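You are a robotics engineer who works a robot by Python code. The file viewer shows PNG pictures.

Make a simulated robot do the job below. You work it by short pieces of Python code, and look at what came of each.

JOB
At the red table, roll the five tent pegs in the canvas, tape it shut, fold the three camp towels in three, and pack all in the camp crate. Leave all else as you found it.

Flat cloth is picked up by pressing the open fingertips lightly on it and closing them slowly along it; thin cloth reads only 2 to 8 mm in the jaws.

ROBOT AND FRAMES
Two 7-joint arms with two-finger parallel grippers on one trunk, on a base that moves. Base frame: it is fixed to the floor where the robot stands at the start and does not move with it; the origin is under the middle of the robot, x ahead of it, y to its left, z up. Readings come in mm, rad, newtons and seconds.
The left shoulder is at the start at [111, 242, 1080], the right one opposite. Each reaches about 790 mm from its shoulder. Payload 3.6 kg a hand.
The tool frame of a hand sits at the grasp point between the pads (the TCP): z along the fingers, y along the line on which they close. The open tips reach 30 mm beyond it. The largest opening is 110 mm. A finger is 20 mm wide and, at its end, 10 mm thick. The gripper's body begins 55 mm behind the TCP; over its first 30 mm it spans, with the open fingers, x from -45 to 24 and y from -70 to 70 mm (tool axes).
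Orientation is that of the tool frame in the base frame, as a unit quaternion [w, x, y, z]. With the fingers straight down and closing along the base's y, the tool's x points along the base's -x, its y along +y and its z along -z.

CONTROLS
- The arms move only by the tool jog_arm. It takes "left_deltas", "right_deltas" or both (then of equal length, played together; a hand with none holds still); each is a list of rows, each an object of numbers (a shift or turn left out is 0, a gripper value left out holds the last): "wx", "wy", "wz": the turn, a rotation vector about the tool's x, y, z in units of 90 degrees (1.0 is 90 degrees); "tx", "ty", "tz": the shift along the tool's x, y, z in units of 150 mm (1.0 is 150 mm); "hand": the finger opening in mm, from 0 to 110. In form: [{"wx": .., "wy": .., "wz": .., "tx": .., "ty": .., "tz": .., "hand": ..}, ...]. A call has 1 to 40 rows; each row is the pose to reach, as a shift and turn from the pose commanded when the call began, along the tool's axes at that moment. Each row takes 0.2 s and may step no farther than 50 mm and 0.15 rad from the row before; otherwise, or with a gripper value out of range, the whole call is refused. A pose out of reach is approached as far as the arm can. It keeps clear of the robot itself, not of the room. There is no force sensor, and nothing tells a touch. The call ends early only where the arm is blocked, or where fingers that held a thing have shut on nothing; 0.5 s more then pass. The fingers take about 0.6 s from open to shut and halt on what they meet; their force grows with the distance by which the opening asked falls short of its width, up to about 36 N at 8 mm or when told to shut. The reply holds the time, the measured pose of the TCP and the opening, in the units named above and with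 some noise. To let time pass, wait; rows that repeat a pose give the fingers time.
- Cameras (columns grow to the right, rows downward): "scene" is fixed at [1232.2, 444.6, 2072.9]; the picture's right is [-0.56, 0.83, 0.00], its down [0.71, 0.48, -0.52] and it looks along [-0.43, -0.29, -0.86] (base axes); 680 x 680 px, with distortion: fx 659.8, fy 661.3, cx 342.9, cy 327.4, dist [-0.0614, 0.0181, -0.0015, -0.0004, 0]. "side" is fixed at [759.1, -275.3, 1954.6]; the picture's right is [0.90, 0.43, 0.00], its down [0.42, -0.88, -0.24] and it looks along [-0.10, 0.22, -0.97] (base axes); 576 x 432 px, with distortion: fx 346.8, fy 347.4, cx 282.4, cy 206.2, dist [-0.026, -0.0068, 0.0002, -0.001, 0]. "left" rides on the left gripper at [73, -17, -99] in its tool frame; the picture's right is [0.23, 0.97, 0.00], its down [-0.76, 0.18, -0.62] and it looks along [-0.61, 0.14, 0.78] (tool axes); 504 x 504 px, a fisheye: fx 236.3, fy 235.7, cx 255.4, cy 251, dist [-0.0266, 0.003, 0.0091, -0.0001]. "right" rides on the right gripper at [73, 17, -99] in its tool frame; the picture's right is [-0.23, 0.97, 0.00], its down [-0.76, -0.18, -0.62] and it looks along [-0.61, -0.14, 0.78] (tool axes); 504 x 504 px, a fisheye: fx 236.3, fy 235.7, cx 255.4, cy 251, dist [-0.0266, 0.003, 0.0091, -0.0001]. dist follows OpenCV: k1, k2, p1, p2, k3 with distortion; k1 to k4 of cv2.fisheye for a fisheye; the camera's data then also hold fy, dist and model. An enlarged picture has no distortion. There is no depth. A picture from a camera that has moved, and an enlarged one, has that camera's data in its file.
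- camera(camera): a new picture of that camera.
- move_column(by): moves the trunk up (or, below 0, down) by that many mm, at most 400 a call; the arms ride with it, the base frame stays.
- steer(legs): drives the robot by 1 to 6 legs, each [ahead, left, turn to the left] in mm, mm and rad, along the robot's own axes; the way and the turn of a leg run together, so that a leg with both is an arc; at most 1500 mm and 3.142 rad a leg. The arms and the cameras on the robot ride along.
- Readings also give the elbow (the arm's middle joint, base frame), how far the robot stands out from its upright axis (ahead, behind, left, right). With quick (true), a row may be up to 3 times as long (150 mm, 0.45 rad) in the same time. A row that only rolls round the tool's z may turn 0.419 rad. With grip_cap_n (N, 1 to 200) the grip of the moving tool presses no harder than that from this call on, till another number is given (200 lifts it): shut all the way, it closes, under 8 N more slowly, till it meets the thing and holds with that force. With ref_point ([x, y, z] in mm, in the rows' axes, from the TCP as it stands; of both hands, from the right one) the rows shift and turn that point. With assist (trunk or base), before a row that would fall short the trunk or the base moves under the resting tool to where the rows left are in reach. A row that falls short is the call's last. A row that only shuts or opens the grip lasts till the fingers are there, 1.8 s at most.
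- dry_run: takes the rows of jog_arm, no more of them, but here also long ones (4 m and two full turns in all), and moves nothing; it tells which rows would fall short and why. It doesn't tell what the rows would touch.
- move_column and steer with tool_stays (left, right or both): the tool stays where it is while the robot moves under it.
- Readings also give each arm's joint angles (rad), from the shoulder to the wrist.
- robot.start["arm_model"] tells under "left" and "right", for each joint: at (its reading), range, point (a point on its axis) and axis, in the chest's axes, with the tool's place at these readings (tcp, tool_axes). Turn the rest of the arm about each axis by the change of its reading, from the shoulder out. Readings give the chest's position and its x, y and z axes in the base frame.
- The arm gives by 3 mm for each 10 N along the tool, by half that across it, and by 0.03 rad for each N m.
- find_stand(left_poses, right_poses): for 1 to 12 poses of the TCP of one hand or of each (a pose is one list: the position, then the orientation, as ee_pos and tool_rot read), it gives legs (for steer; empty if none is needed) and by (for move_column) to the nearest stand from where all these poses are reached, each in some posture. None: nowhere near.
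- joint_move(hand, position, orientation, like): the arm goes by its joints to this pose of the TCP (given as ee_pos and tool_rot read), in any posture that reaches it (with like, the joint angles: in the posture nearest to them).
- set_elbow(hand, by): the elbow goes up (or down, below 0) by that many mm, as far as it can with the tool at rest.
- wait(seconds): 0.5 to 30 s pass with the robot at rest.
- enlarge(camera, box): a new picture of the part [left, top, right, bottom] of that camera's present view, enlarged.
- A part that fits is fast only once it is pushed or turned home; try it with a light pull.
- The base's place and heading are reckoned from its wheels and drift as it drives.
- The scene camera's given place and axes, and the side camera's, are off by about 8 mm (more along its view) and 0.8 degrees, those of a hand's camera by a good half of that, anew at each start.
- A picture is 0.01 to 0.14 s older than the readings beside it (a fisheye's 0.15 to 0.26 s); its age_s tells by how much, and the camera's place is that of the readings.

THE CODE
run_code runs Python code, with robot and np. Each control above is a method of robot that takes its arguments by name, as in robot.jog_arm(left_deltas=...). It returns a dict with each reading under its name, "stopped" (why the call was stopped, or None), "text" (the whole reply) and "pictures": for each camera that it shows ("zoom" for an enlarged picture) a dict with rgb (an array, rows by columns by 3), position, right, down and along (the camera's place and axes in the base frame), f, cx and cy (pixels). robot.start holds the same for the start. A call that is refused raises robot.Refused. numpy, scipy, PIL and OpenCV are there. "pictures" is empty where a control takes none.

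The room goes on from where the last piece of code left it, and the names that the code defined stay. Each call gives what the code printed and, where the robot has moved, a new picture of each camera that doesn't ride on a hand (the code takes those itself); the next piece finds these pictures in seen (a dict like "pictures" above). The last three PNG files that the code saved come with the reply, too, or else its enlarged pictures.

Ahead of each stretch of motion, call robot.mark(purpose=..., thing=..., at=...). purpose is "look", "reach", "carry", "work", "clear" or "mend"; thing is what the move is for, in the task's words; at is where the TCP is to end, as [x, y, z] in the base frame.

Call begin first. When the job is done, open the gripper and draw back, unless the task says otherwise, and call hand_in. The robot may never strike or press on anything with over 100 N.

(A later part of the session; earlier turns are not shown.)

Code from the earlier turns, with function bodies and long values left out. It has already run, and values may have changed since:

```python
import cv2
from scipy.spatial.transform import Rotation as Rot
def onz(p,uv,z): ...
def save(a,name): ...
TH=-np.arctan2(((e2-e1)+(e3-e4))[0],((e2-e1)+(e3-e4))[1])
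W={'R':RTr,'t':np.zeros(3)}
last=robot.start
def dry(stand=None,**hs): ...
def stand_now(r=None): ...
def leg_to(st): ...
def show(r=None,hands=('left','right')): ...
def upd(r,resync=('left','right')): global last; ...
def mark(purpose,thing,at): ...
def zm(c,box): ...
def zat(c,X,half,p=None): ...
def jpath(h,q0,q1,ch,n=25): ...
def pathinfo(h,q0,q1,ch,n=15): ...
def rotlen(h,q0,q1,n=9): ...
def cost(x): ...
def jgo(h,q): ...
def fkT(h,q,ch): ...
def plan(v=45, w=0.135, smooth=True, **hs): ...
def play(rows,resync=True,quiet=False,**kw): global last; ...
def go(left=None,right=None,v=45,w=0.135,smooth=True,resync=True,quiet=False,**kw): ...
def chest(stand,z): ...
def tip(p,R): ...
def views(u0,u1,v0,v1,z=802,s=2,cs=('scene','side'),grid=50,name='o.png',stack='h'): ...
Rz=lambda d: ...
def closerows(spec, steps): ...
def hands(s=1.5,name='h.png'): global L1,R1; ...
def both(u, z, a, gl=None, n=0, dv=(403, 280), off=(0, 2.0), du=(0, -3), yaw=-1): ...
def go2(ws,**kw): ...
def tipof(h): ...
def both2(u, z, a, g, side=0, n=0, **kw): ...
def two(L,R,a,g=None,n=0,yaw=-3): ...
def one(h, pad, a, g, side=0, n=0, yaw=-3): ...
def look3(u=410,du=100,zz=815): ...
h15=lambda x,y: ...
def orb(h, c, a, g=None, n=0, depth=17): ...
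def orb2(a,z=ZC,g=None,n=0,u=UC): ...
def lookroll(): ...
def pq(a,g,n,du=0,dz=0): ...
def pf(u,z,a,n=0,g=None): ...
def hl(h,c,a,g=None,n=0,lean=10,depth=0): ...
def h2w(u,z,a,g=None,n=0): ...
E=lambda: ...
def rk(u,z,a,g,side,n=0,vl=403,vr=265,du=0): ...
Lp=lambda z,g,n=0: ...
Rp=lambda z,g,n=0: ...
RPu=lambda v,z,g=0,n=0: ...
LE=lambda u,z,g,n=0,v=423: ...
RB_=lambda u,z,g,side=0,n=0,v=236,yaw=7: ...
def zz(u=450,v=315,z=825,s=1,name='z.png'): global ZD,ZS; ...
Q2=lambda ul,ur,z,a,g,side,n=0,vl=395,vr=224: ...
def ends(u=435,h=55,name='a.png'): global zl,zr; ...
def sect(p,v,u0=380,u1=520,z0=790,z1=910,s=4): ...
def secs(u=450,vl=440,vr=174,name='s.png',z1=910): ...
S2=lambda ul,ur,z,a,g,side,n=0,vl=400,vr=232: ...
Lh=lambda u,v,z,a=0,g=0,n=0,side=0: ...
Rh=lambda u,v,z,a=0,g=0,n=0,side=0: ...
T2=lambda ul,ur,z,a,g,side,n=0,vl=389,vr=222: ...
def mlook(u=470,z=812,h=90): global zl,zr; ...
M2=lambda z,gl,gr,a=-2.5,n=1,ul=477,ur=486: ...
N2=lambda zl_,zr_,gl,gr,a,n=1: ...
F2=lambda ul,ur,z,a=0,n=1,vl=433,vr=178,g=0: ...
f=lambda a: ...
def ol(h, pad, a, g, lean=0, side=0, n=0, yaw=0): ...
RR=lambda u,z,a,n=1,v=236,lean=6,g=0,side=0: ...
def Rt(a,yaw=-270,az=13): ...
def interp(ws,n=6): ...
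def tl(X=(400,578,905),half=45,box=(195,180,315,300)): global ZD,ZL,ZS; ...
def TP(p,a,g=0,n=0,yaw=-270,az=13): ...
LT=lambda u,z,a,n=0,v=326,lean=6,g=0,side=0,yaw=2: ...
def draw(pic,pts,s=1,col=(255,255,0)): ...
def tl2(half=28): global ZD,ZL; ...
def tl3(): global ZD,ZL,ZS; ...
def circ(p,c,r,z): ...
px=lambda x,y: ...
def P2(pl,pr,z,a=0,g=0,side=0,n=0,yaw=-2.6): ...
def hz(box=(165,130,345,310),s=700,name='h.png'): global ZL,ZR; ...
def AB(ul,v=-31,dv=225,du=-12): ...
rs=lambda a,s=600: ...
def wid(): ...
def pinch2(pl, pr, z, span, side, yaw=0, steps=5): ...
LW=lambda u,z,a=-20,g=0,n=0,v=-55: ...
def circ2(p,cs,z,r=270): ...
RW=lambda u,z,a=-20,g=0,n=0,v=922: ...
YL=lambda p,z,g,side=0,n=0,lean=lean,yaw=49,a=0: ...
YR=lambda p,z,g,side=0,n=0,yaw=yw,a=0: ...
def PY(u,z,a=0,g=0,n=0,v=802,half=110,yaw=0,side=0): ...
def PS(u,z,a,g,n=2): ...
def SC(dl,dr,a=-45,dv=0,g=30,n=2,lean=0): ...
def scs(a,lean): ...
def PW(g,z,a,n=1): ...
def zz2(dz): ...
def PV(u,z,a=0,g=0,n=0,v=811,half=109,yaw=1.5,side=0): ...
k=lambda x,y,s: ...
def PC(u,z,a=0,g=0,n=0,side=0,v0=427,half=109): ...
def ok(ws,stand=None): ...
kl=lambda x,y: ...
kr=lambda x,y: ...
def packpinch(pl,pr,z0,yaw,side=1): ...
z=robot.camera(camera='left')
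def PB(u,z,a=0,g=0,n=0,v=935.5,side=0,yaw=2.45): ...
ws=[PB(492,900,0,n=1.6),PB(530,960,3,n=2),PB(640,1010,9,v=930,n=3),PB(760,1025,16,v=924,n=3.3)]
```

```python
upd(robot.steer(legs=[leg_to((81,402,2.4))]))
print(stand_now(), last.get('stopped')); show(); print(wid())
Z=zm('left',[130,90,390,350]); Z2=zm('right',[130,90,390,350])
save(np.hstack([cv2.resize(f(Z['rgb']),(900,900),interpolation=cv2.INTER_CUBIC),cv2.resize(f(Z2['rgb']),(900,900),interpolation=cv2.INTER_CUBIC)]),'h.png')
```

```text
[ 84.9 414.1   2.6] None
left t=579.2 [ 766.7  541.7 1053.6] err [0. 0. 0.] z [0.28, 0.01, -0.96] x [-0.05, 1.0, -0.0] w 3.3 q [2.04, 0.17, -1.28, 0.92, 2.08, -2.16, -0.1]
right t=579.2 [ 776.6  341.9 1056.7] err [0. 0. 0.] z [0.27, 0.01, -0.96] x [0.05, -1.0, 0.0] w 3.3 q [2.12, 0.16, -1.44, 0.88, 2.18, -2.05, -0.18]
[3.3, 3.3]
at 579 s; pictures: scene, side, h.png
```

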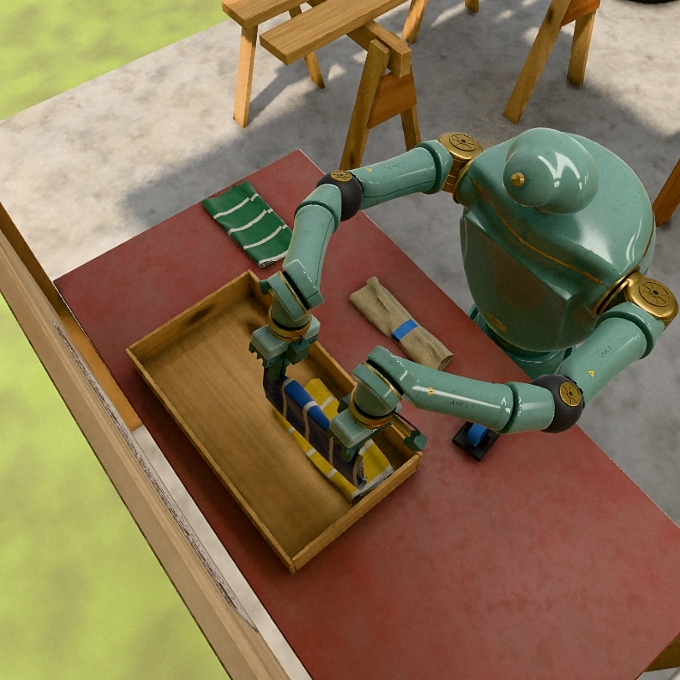

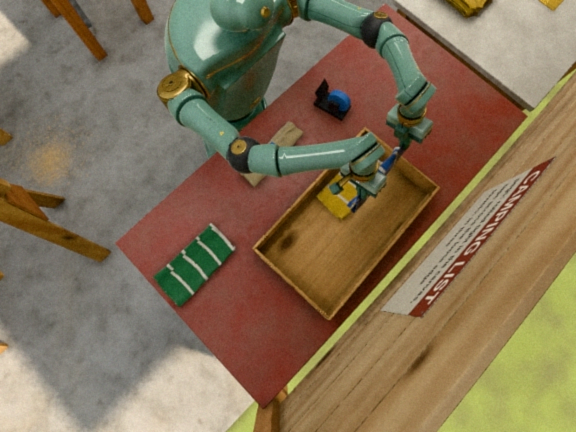

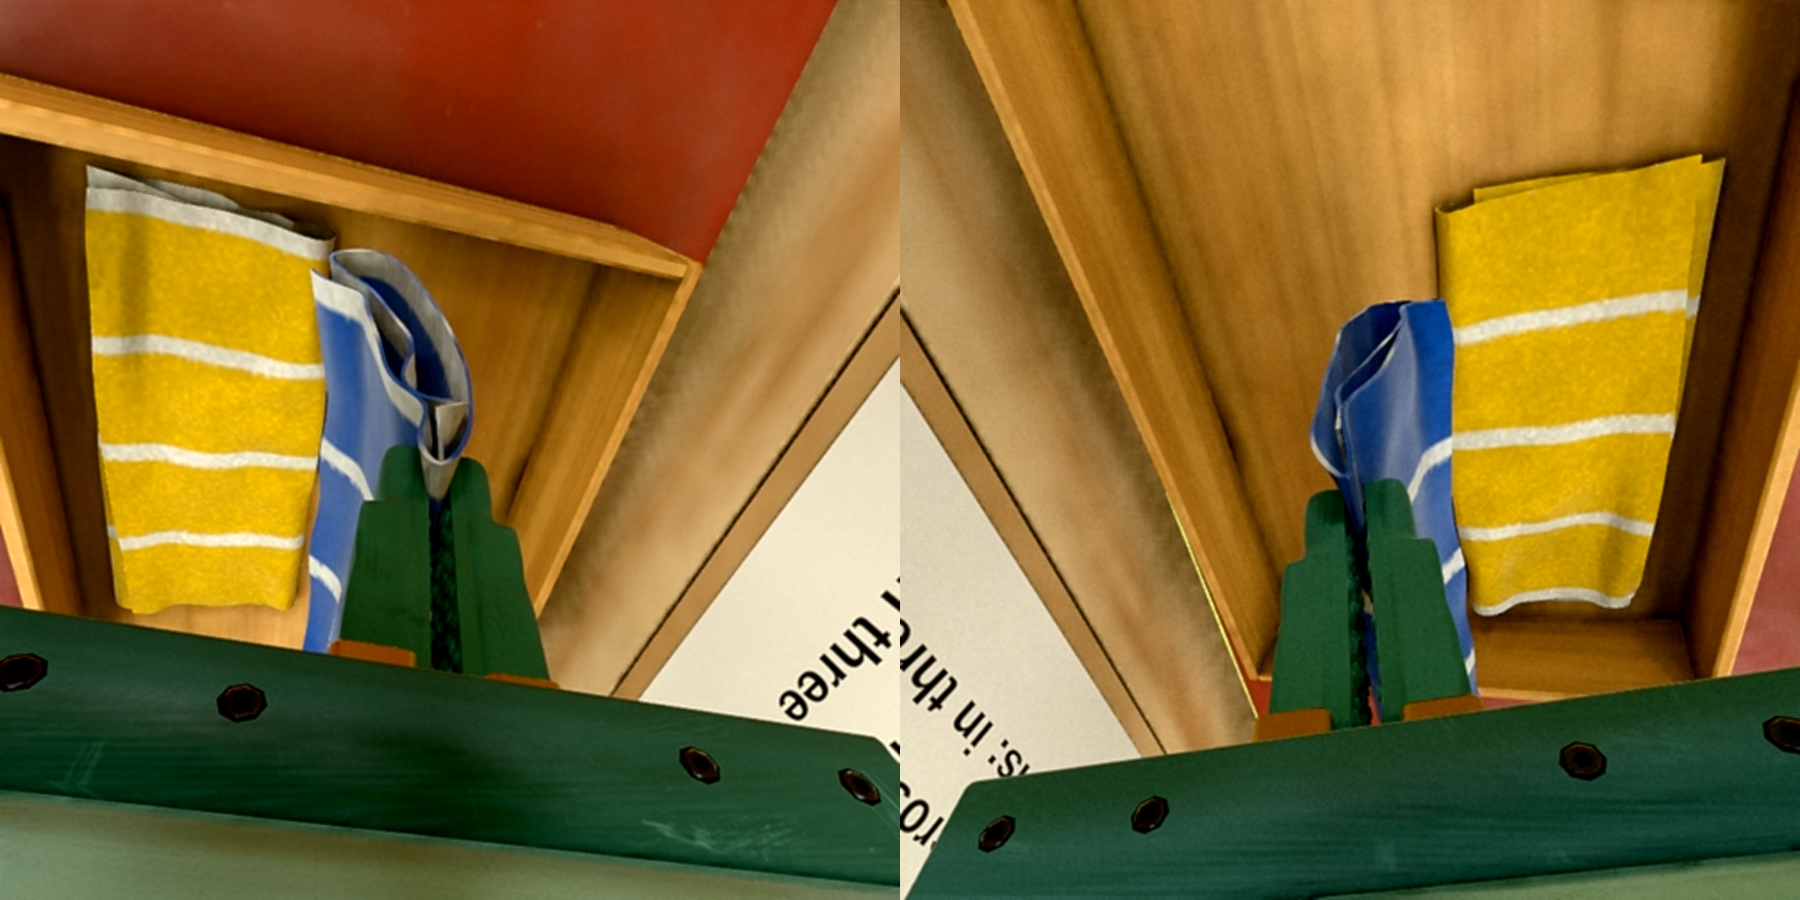

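```python
kl=lambda x,y:k(x,y,900); kr=lambda x,y:k(x-900,y,900)
print('L fl_in',onz(Z,kl(683,279),885).round(0),'leftwall',onz(Z,kl(0,133),885).round(0),onz(Z,kl(400,221),885).round(0),'far_in',onz(Z,kl(532,610),885).round(0))
print('R fl_in',onz(Z2,kr(1257,680),885).round(0),'far_in',onz(Z2,kr(1100,325),885).round(0))
print('yellow far',onz(Z,kl(335,240),822).round(0),onz(Z,kl(326,400),820).round(0),onz(Z2,kr(1436,208),820).round(0))
print('blue bottom',[onz(Z,kl(*p),918).round(0) for p in [(312,270),(332,252),(385,252)]],[onz(Z2,kr(*p),920).round(0) for p in [(1445,300),(1400,302),(1365,310)]])
def PD(u,z,a=0,g=0,n=0,side=0,v0=435): return PY(u,z,a,g,n,v0+(u-800)*0.042,99.6,2.45,side)
ws=[PD(800,975,16),PD(806,925,17,n=1.5),PD(828,898,22,n=1.5),PD(861,866,29,n=1.8),PD(887,839,35,n=1.6),PD(899,826,37,n=1.3),PD(897,826,38,26,1,-1)]
print(dry(left=[w[0] for w in ws],right=[w[1] for w in ws])['text'][:400])
```

```text
L fl_in [934. 589. 885.] leftwall [659. 574. 885.] [792. 580. 885.] far_in [944. 371. 885.]
R fl_in [941. 593. 885.] far_in [952. 321. 885.]
yellow far [780. 557. 822.] [789. 475. 820.] [790. 304. 820.]
blue bottom [array([756., 562., 918.]), array([762., 569., 918.]), array([780., 574., 918.])] [array([774., 320., 920.]), array([791., 319., 920.]), array([804., 320., 920.])]
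every row is in reach
at 579 s; pictures: scene, side
```

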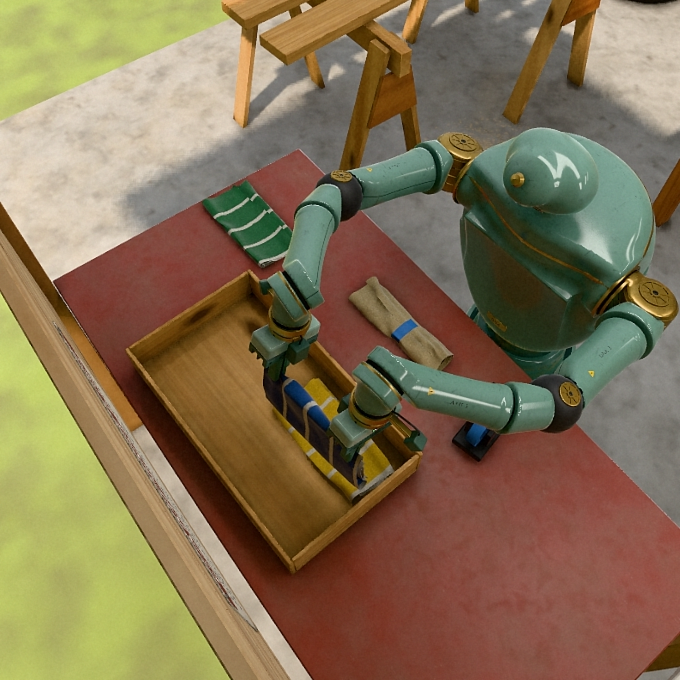

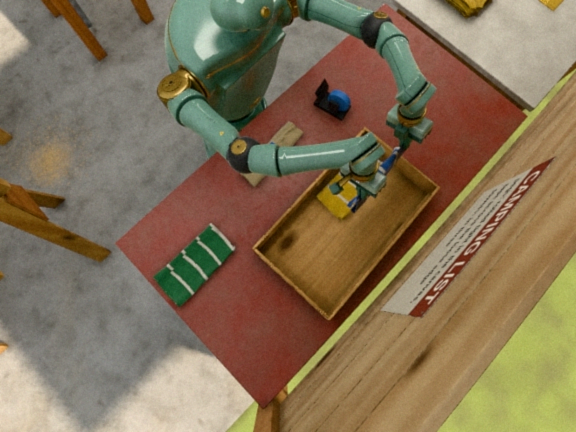

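```python
ws=[PD(804,975,16),PD(810,925,17,n=1.6),PD(831,898,22,n=1.5),PD(863,866,29,n=1.8),PD(889,839,35,n=1.6),PD(901,826,37,n=1.3)]
assert ok(ws+[PD(899,826,38,26,1,-1)])
go2(ws,resync=False)
print(wid(),E())
hz((130,100,380,350)); views(620,980,260,640,z=816,s=2.2,grid=50)
```

```text
left t=582.7 [878.  539.  850.2] err [-0.7  1.   0.2] z [0.6, 0.02, -0.8] x [-0.04, 1.0, -0.0] w 3.3 q [1.68, 0.03, -1.36, 0.61, 1.25, -1.18, -0.56]
right t=582.7 [886.9 339.7 854.9] err [-0.3  0.7  1.4] z [0.6, 0.02, -0.8] x [0.04, -1.0, 0.0] w 3.3 q [1.72, 0.09, -1.5, 0.66, 1.36, -1.15, -0.55]
[3.3, 3.3] [0.2, 1.4]
at 583 s; pictures: scene, side, h.png, o.png
```

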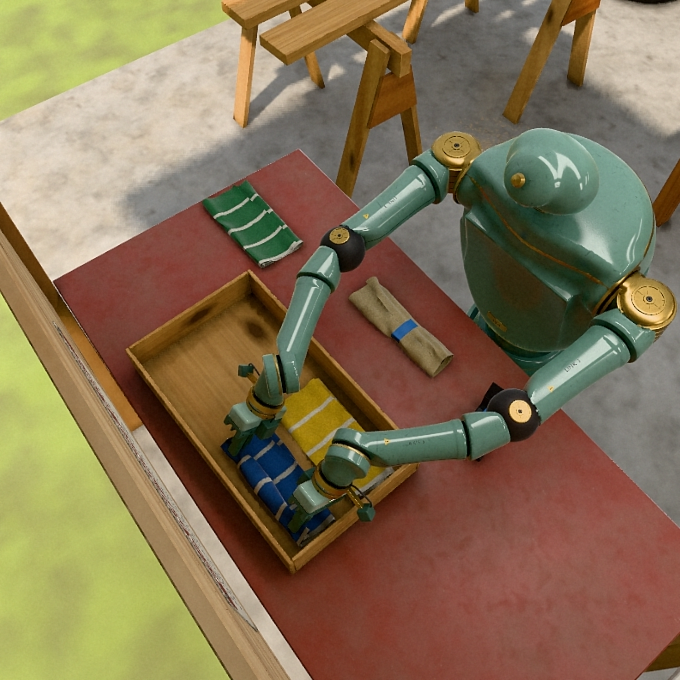

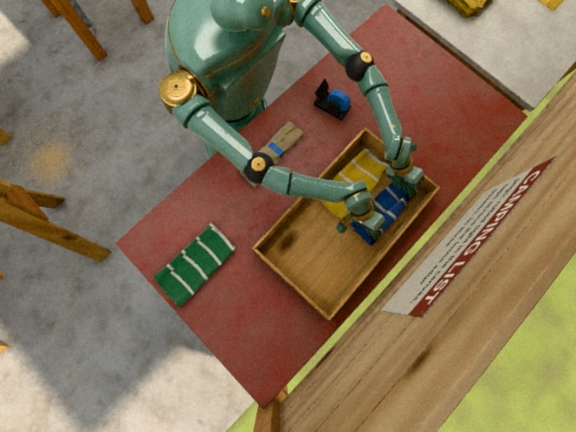

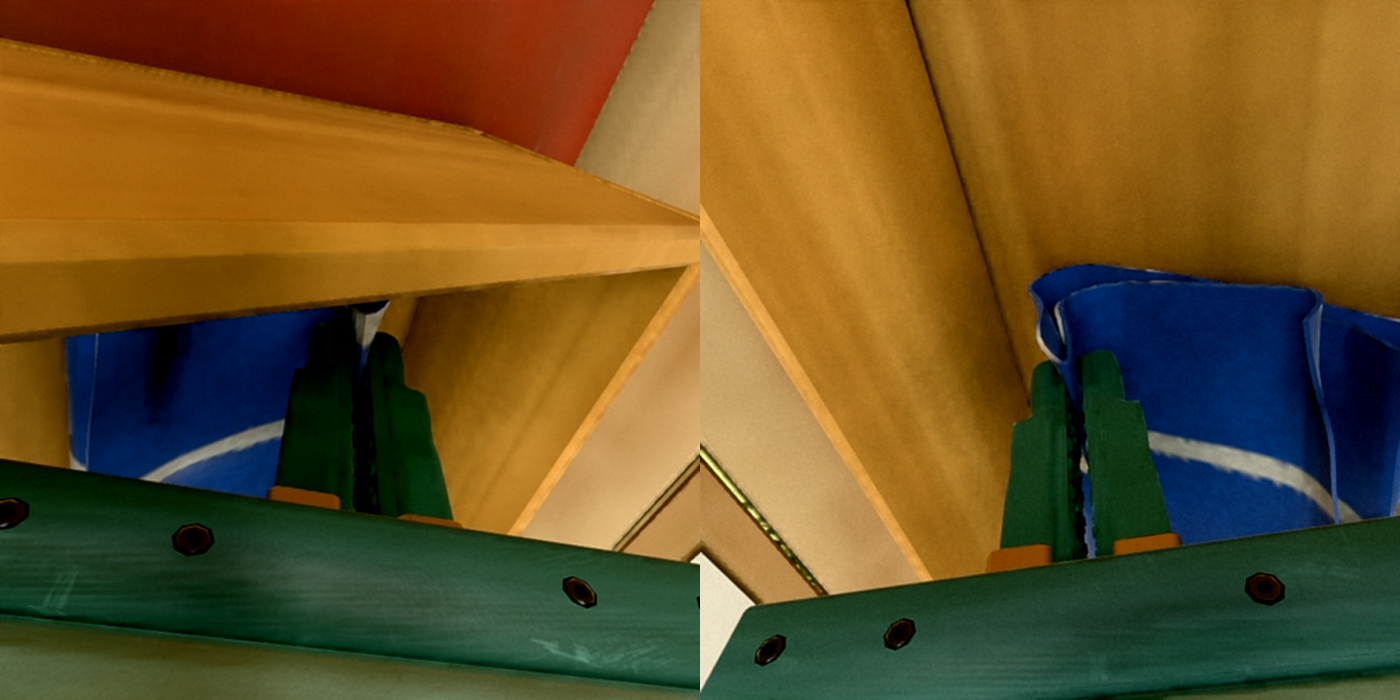

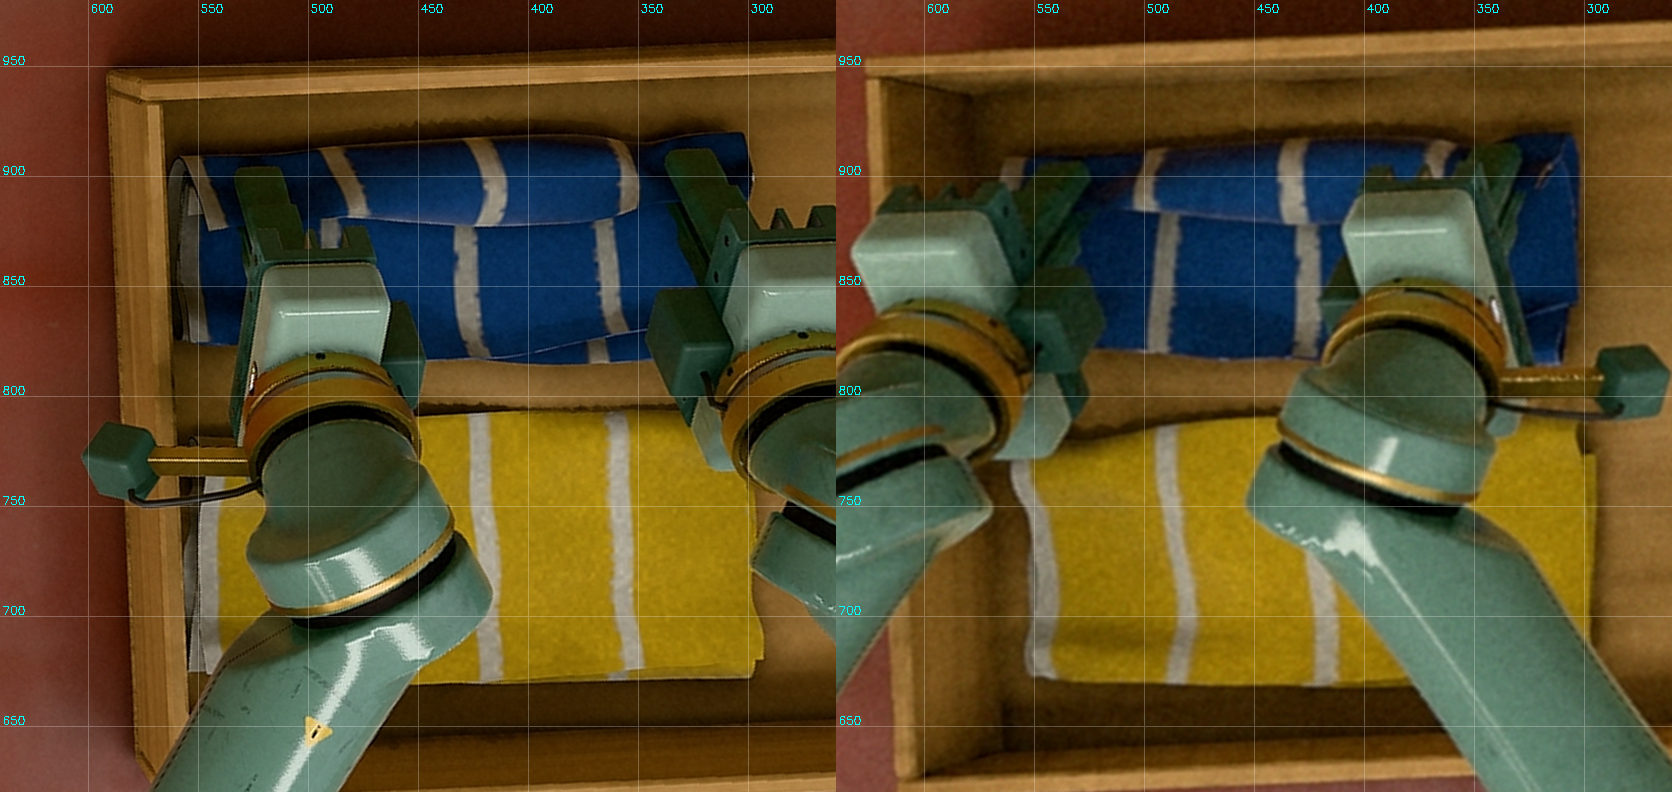

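```python
mark('clear','blue camp towel',(880,438,900))
ws=[PD(899,826,37,24,2,-1)]
assert ok(ws)
go2(ws,resync=False,smooth=False)
print(wid(),E())
hz((130,100,380,350)); views(720,980,260,640,z=816,s=2.4,grid=50)
```

```text
left t=583.6 [885.8 539.2 857.5] err [-0.5  0.9  0.3] z [0.6, 0.02, -0.8] x [-0.04, 1.0, -0.0] w 24.4 q [1.7, -0.03, -1.34, 0.48, 1.27, -1.16, -0.66]
right t=583.6 [894.  340.2 861.9] err [-0.8  0.9  1.2] z [0.6, 0.02, -0.8] x [0.04, -1.0, 0.0] w 24.4 q [1.74, 0.04, -1.48, 0.56, 1.38, -1.14, -0.61]
[24.4, 24.4] [0.3, 1.2]
at 584 s; pictures: scene, side, h.png, o.png
```

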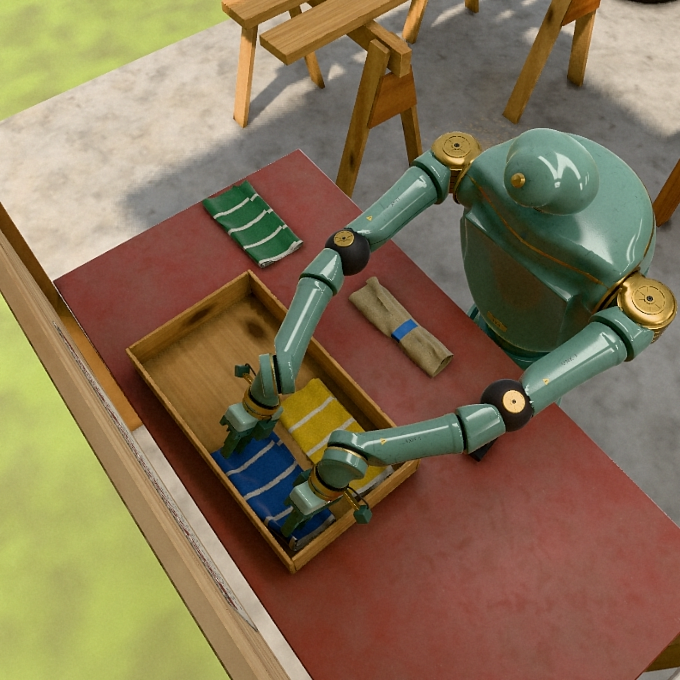

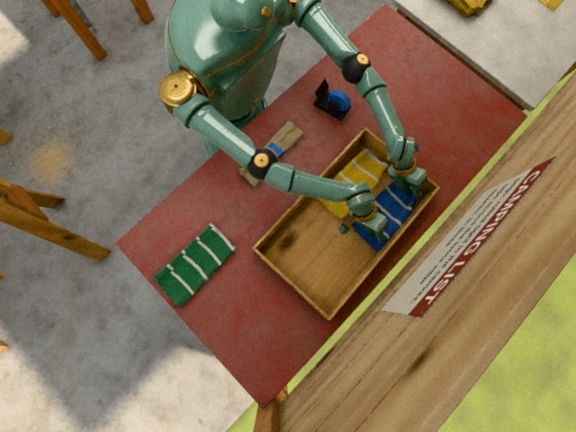

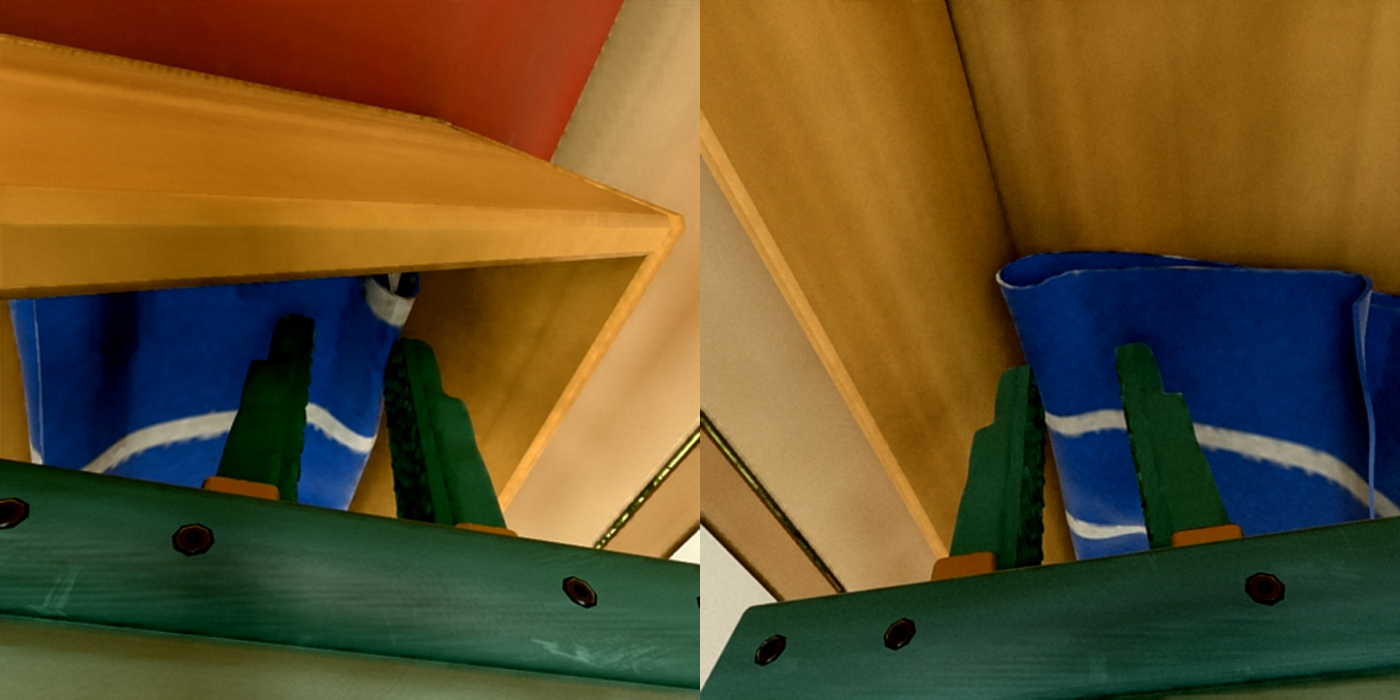

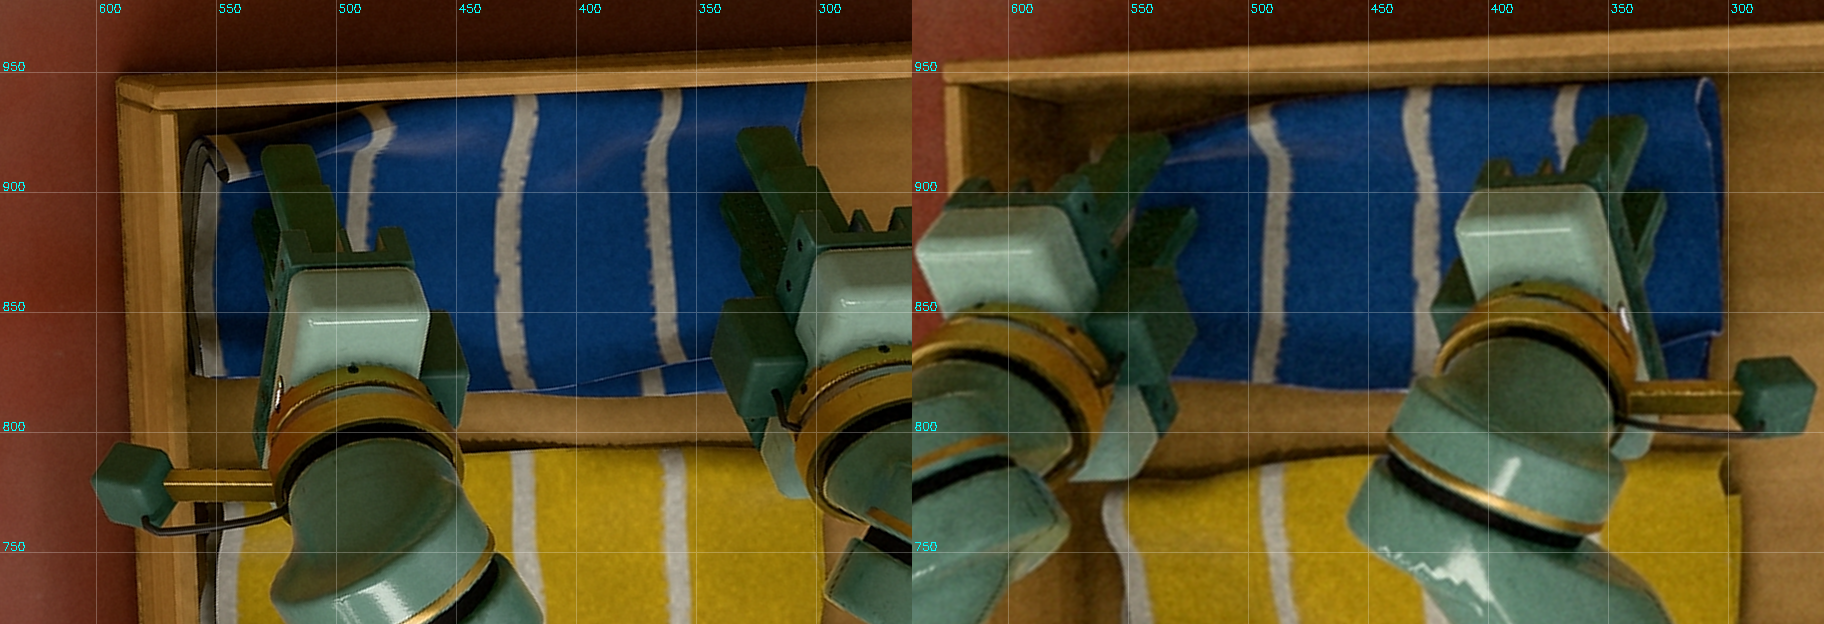

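```python
ws=[PD(899,862,38,24,2,-1)]
assert ok(ws)
go2(ws,resync=False)
hz((130,100,380,350)); views(720,980,260,640,z=816,s=2.4,grid=50)
```

```text
left t=584.7 [885.6 539.5 893. ] err [-0.2  1.2 -0. ] z [0.61, 0.02, -0.79] x [-0.04, 1.0, -0.0] w 24.4 q [1.74, 0.0, -1.32, 0.56, 1.28, -1.24, -0.6]
right t=584.7 [894.4 340.1 898. ] err [0.1 0.8 1.5] z [0.61, 0.02, -0.79] x [0.04, -1.0, 0.0] w 24.4 q [1.8, 0.07, -1.52, 0.62, 1.44, -1.2, -0.58]
at 585 s; pictures: scene, side, h.png, o.png
```

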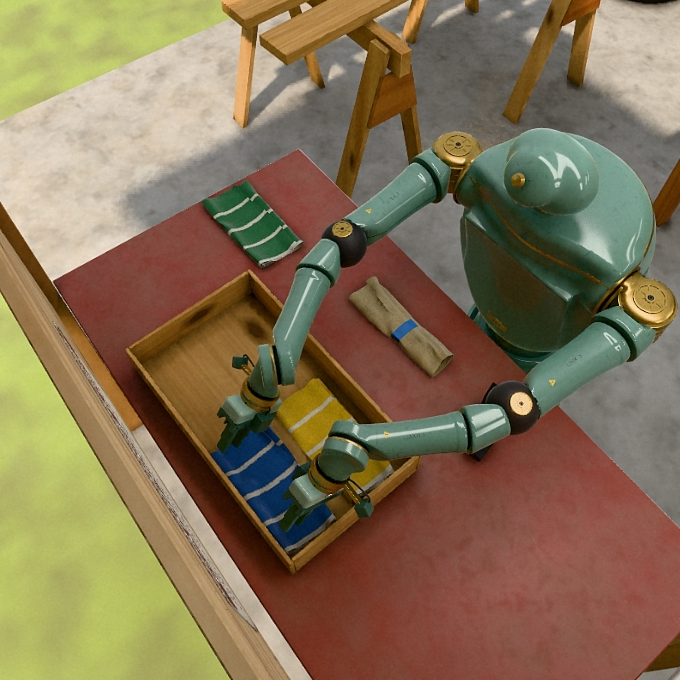

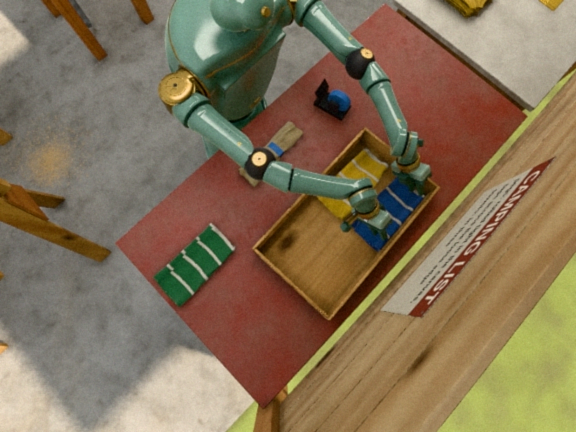

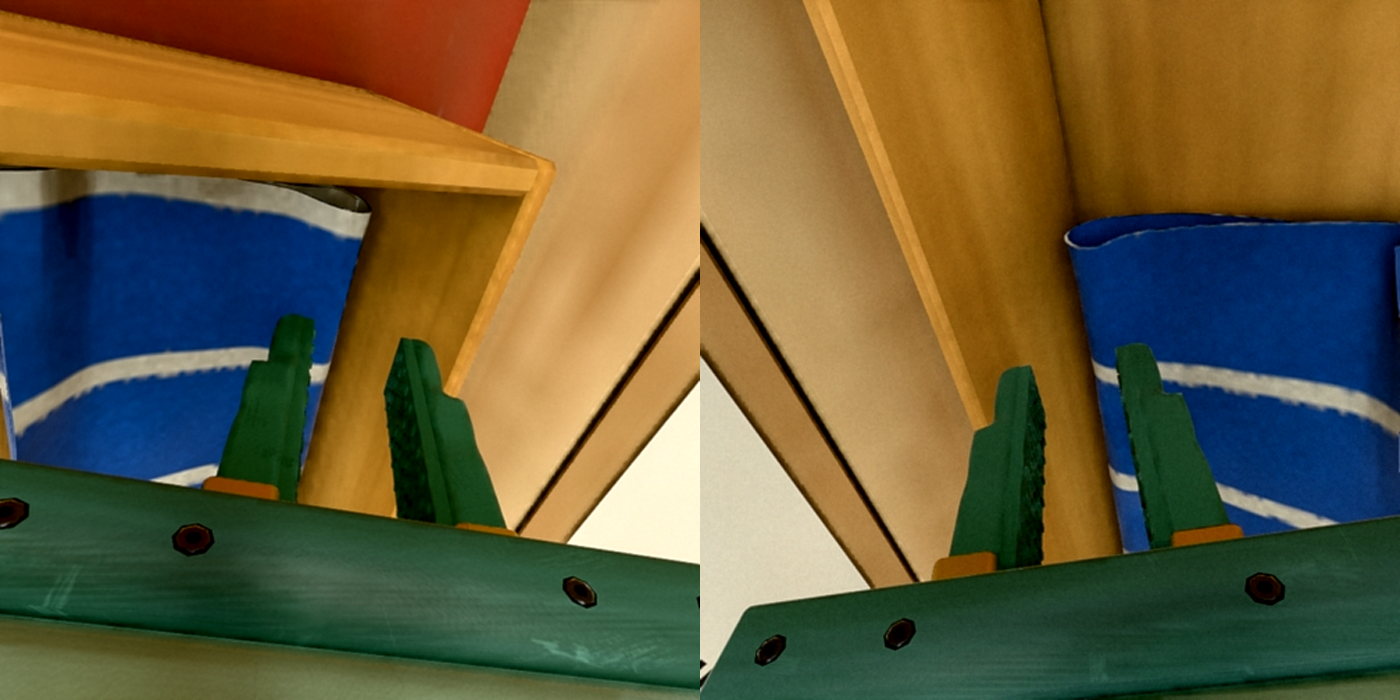

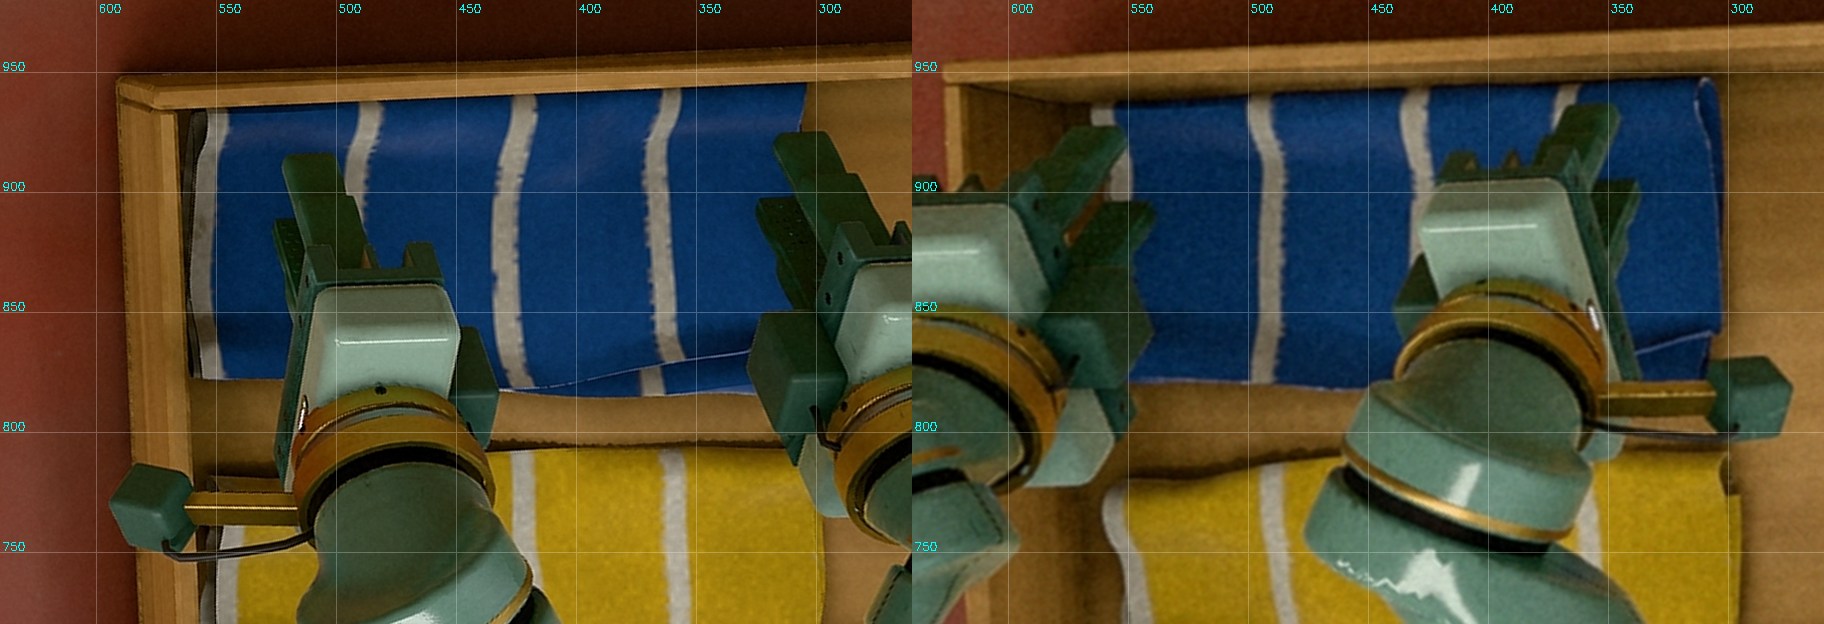

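```python
Z2=zm('right',[270,130,420,280]); a=cv2.resize(f(Z2['rgb']),(900,900),interpolation=cv2.INTER_CUBIC)
Z3=zat('side',(850,320,815),30); b=cv2.resize(f(Z3['rgb']),(900,int(900*Z3['rgb'].shape[0]/Z3['rgb'].shape[1])),interpolation=cv2.INTER_CUBIC)
b=cv2.resize(b,(900,900))
save(np.hstack([a,b]),'h.png')
```

```text
at 585 s; pictures: h.png
```

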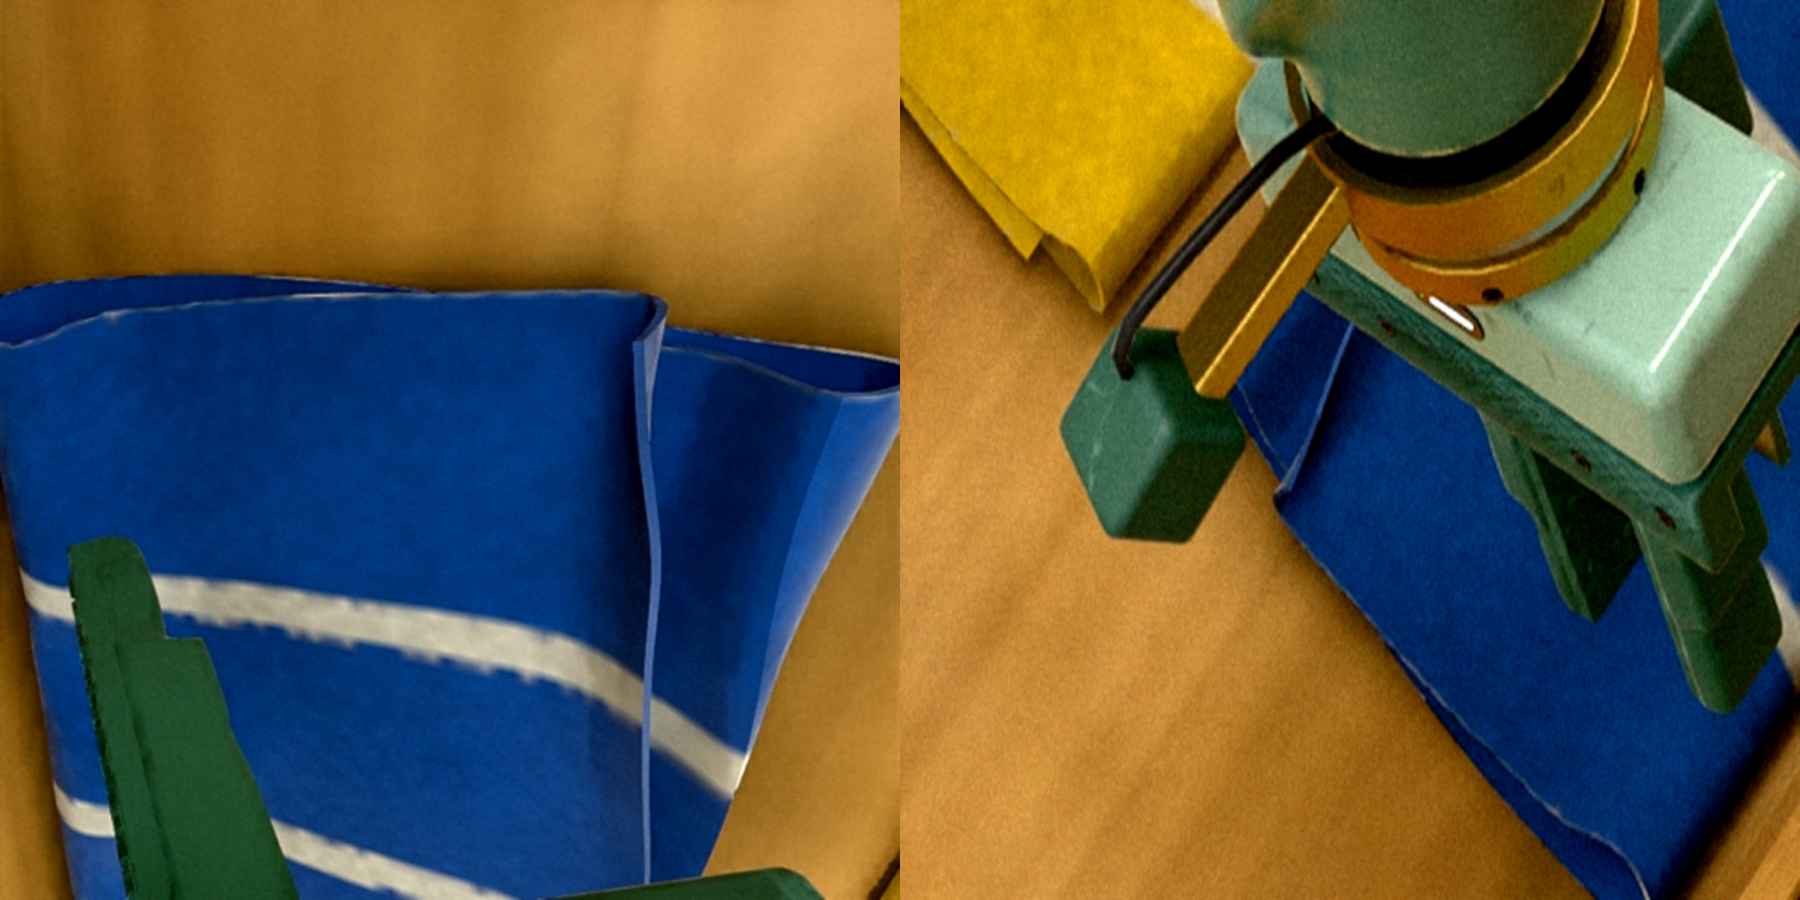

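```python
print(onz(Z2,k(662,305,900),815).round(0),onz(Z2,k(640,345,900),835).round(0))
RT=lambda u,v,z,a,n=0,g=24,side=-1:one('right',(u,v,z+3.5),a,g,side,n,2.45)
LL=lambda u,v,z,a,n=0,g=24,side=-1:one('left',(u,v,z),a,g,side,n,2.45)
wr=[RT(884,327,838,34,1.2),RT(868,323,822,29,1.3),RT(824,321,821,25,2.6),RT(806,322,856,20,1.5)]
wl=[LL(880,538,890,34,1.2),LL(850,537,915,29,1.3),LL(790,534,940,22,2.6),LL(750,532,950,16,1.5)]
print(dry(left=wl,right=wr)['text'][:100])
mark('work','blue camp towel',(820,322,880))
go(left=wl,right=wr,resync=False)
hz((130,60,420,350)); views(720,980,260,640,z=816,s=2.4,grid=50)
```

```text
[843. 313. 815.] [842. 310. 835.]
every row is in reach
left t=586.7 [753.1 533.3 982.1] err [-0.2  1.2 -0. ] z [0.28, 0.01, -0.96] x [-0.04, 1.0, -0.0] w 24.4 q [1.89, 0.25, -1.29, 1.15, 1.97, -2.06, -0.02]
right t=586.7 [806.3 323.3 893.4] err [-0.7  1.2  1.6] z [0.34, 0.01, -0.94] x [0.04, -1.0, 0.0] w 24.4 q [1.84, 0.28, -1.52, 1.04, 1.78, -1.63, -0.3]
Traceback (most recent call last):
  File "code15", line 8, in cam
    def cam(c): return fixcam(robot.camera(camera=c)['pictures'][c],c)
                       ~~~~~~^^^^^^^^^^^^^^^^^^^^^^^^^^^^^^^^^^^^^^^^^
  File "code15", line 7, in fixcam
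    p=corr(p,CC[c]); return totab(p) if c in('left','right') else tcam(p)
                                                                  ~~~~^^^
  File "code8", line 18, in tcam
    for k in ('position','right','down','along'): q[k]=T(p[k])
                                                       ~^^^^^^
  File "code8", line 12, in <lambda>
    T=lambda X: np.array(X,float)@RT     # base -> table axes (u,v,z)
                ~~~~~~~~~~~~~~~~~^~~
ValueError: matmul: Input operand 1 does not have enough dimensions (has 0, gufunc core with signature (n?,k),(k,m?)->(n?,m?) requires 1)
at 587 s; pictures: scene, side, h.png
```

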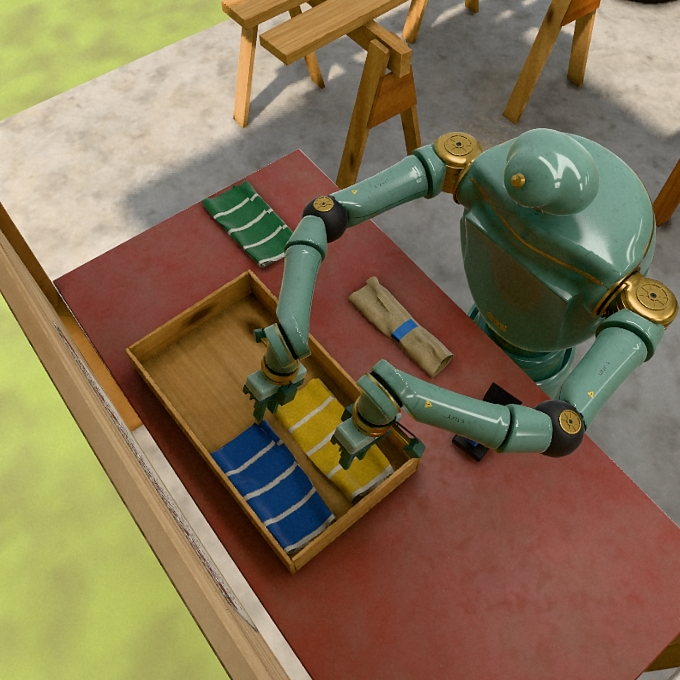

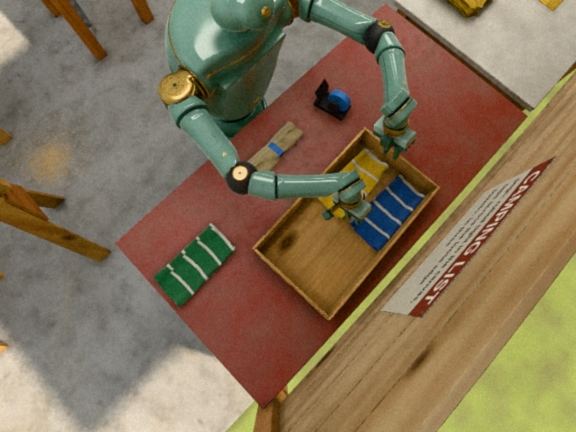

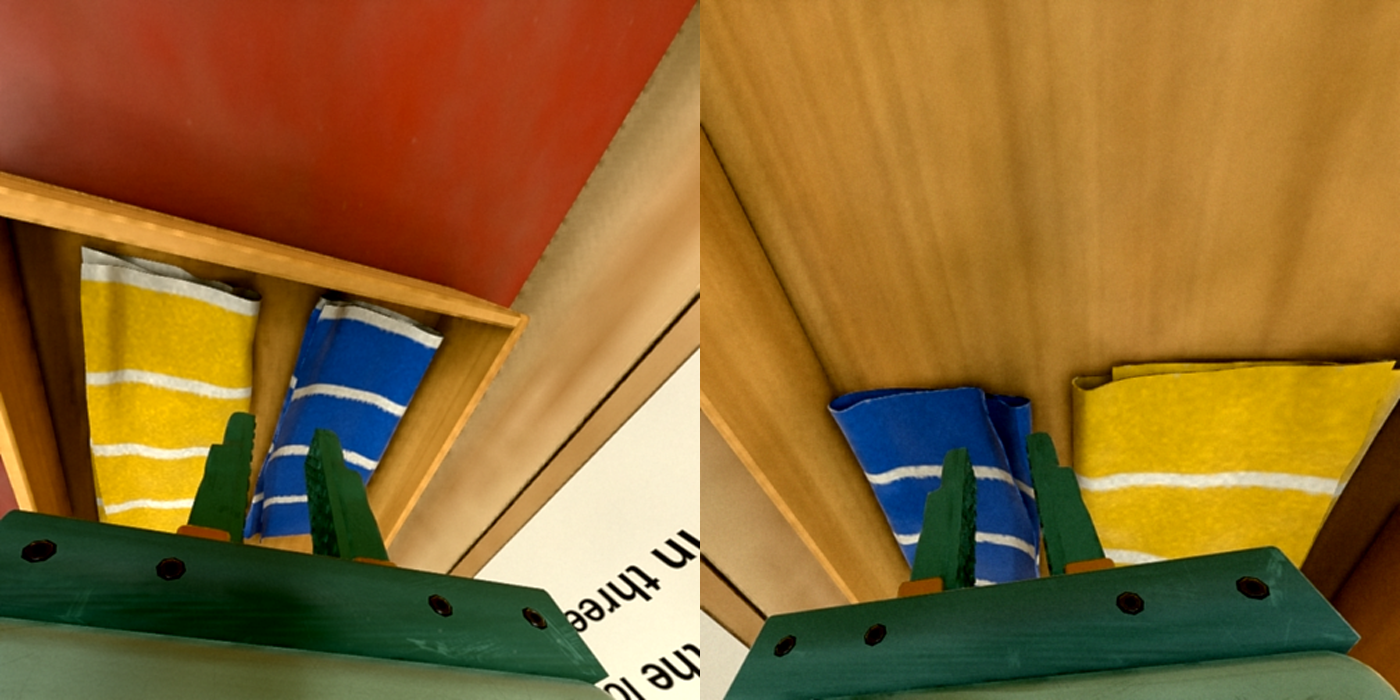

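```python
import linecache
RH=RT
print(np.degrees(TH), W['R'].as_euler('xyz',degrees=True))
RT=Rot.from_euler('z',TH).as_matrix()
views(620,980,260,640,z=816,s=2.4,grid=50)
Z2=zm('right',[235,185,335,285]); a=cv2.resize(f(Z2['rgb']),(900,900),interpolation=cv2.INTER_CUBIC)
Z3=zat('scene',(850,320,815),25); b=cv2.resize(f(Z3['rgb']),(900,900),interpolation=cv2.INTER_CUBIC)
save(np.hstack([a,b]),'h.png')
views(450,650,-300,10,z=806,s=3,grid=20,name='g.png')
```

```text
-18.956440415112514 [  0.    0.  -19.4]
at 587 s; pictures: o.png, h.png, g.png
```

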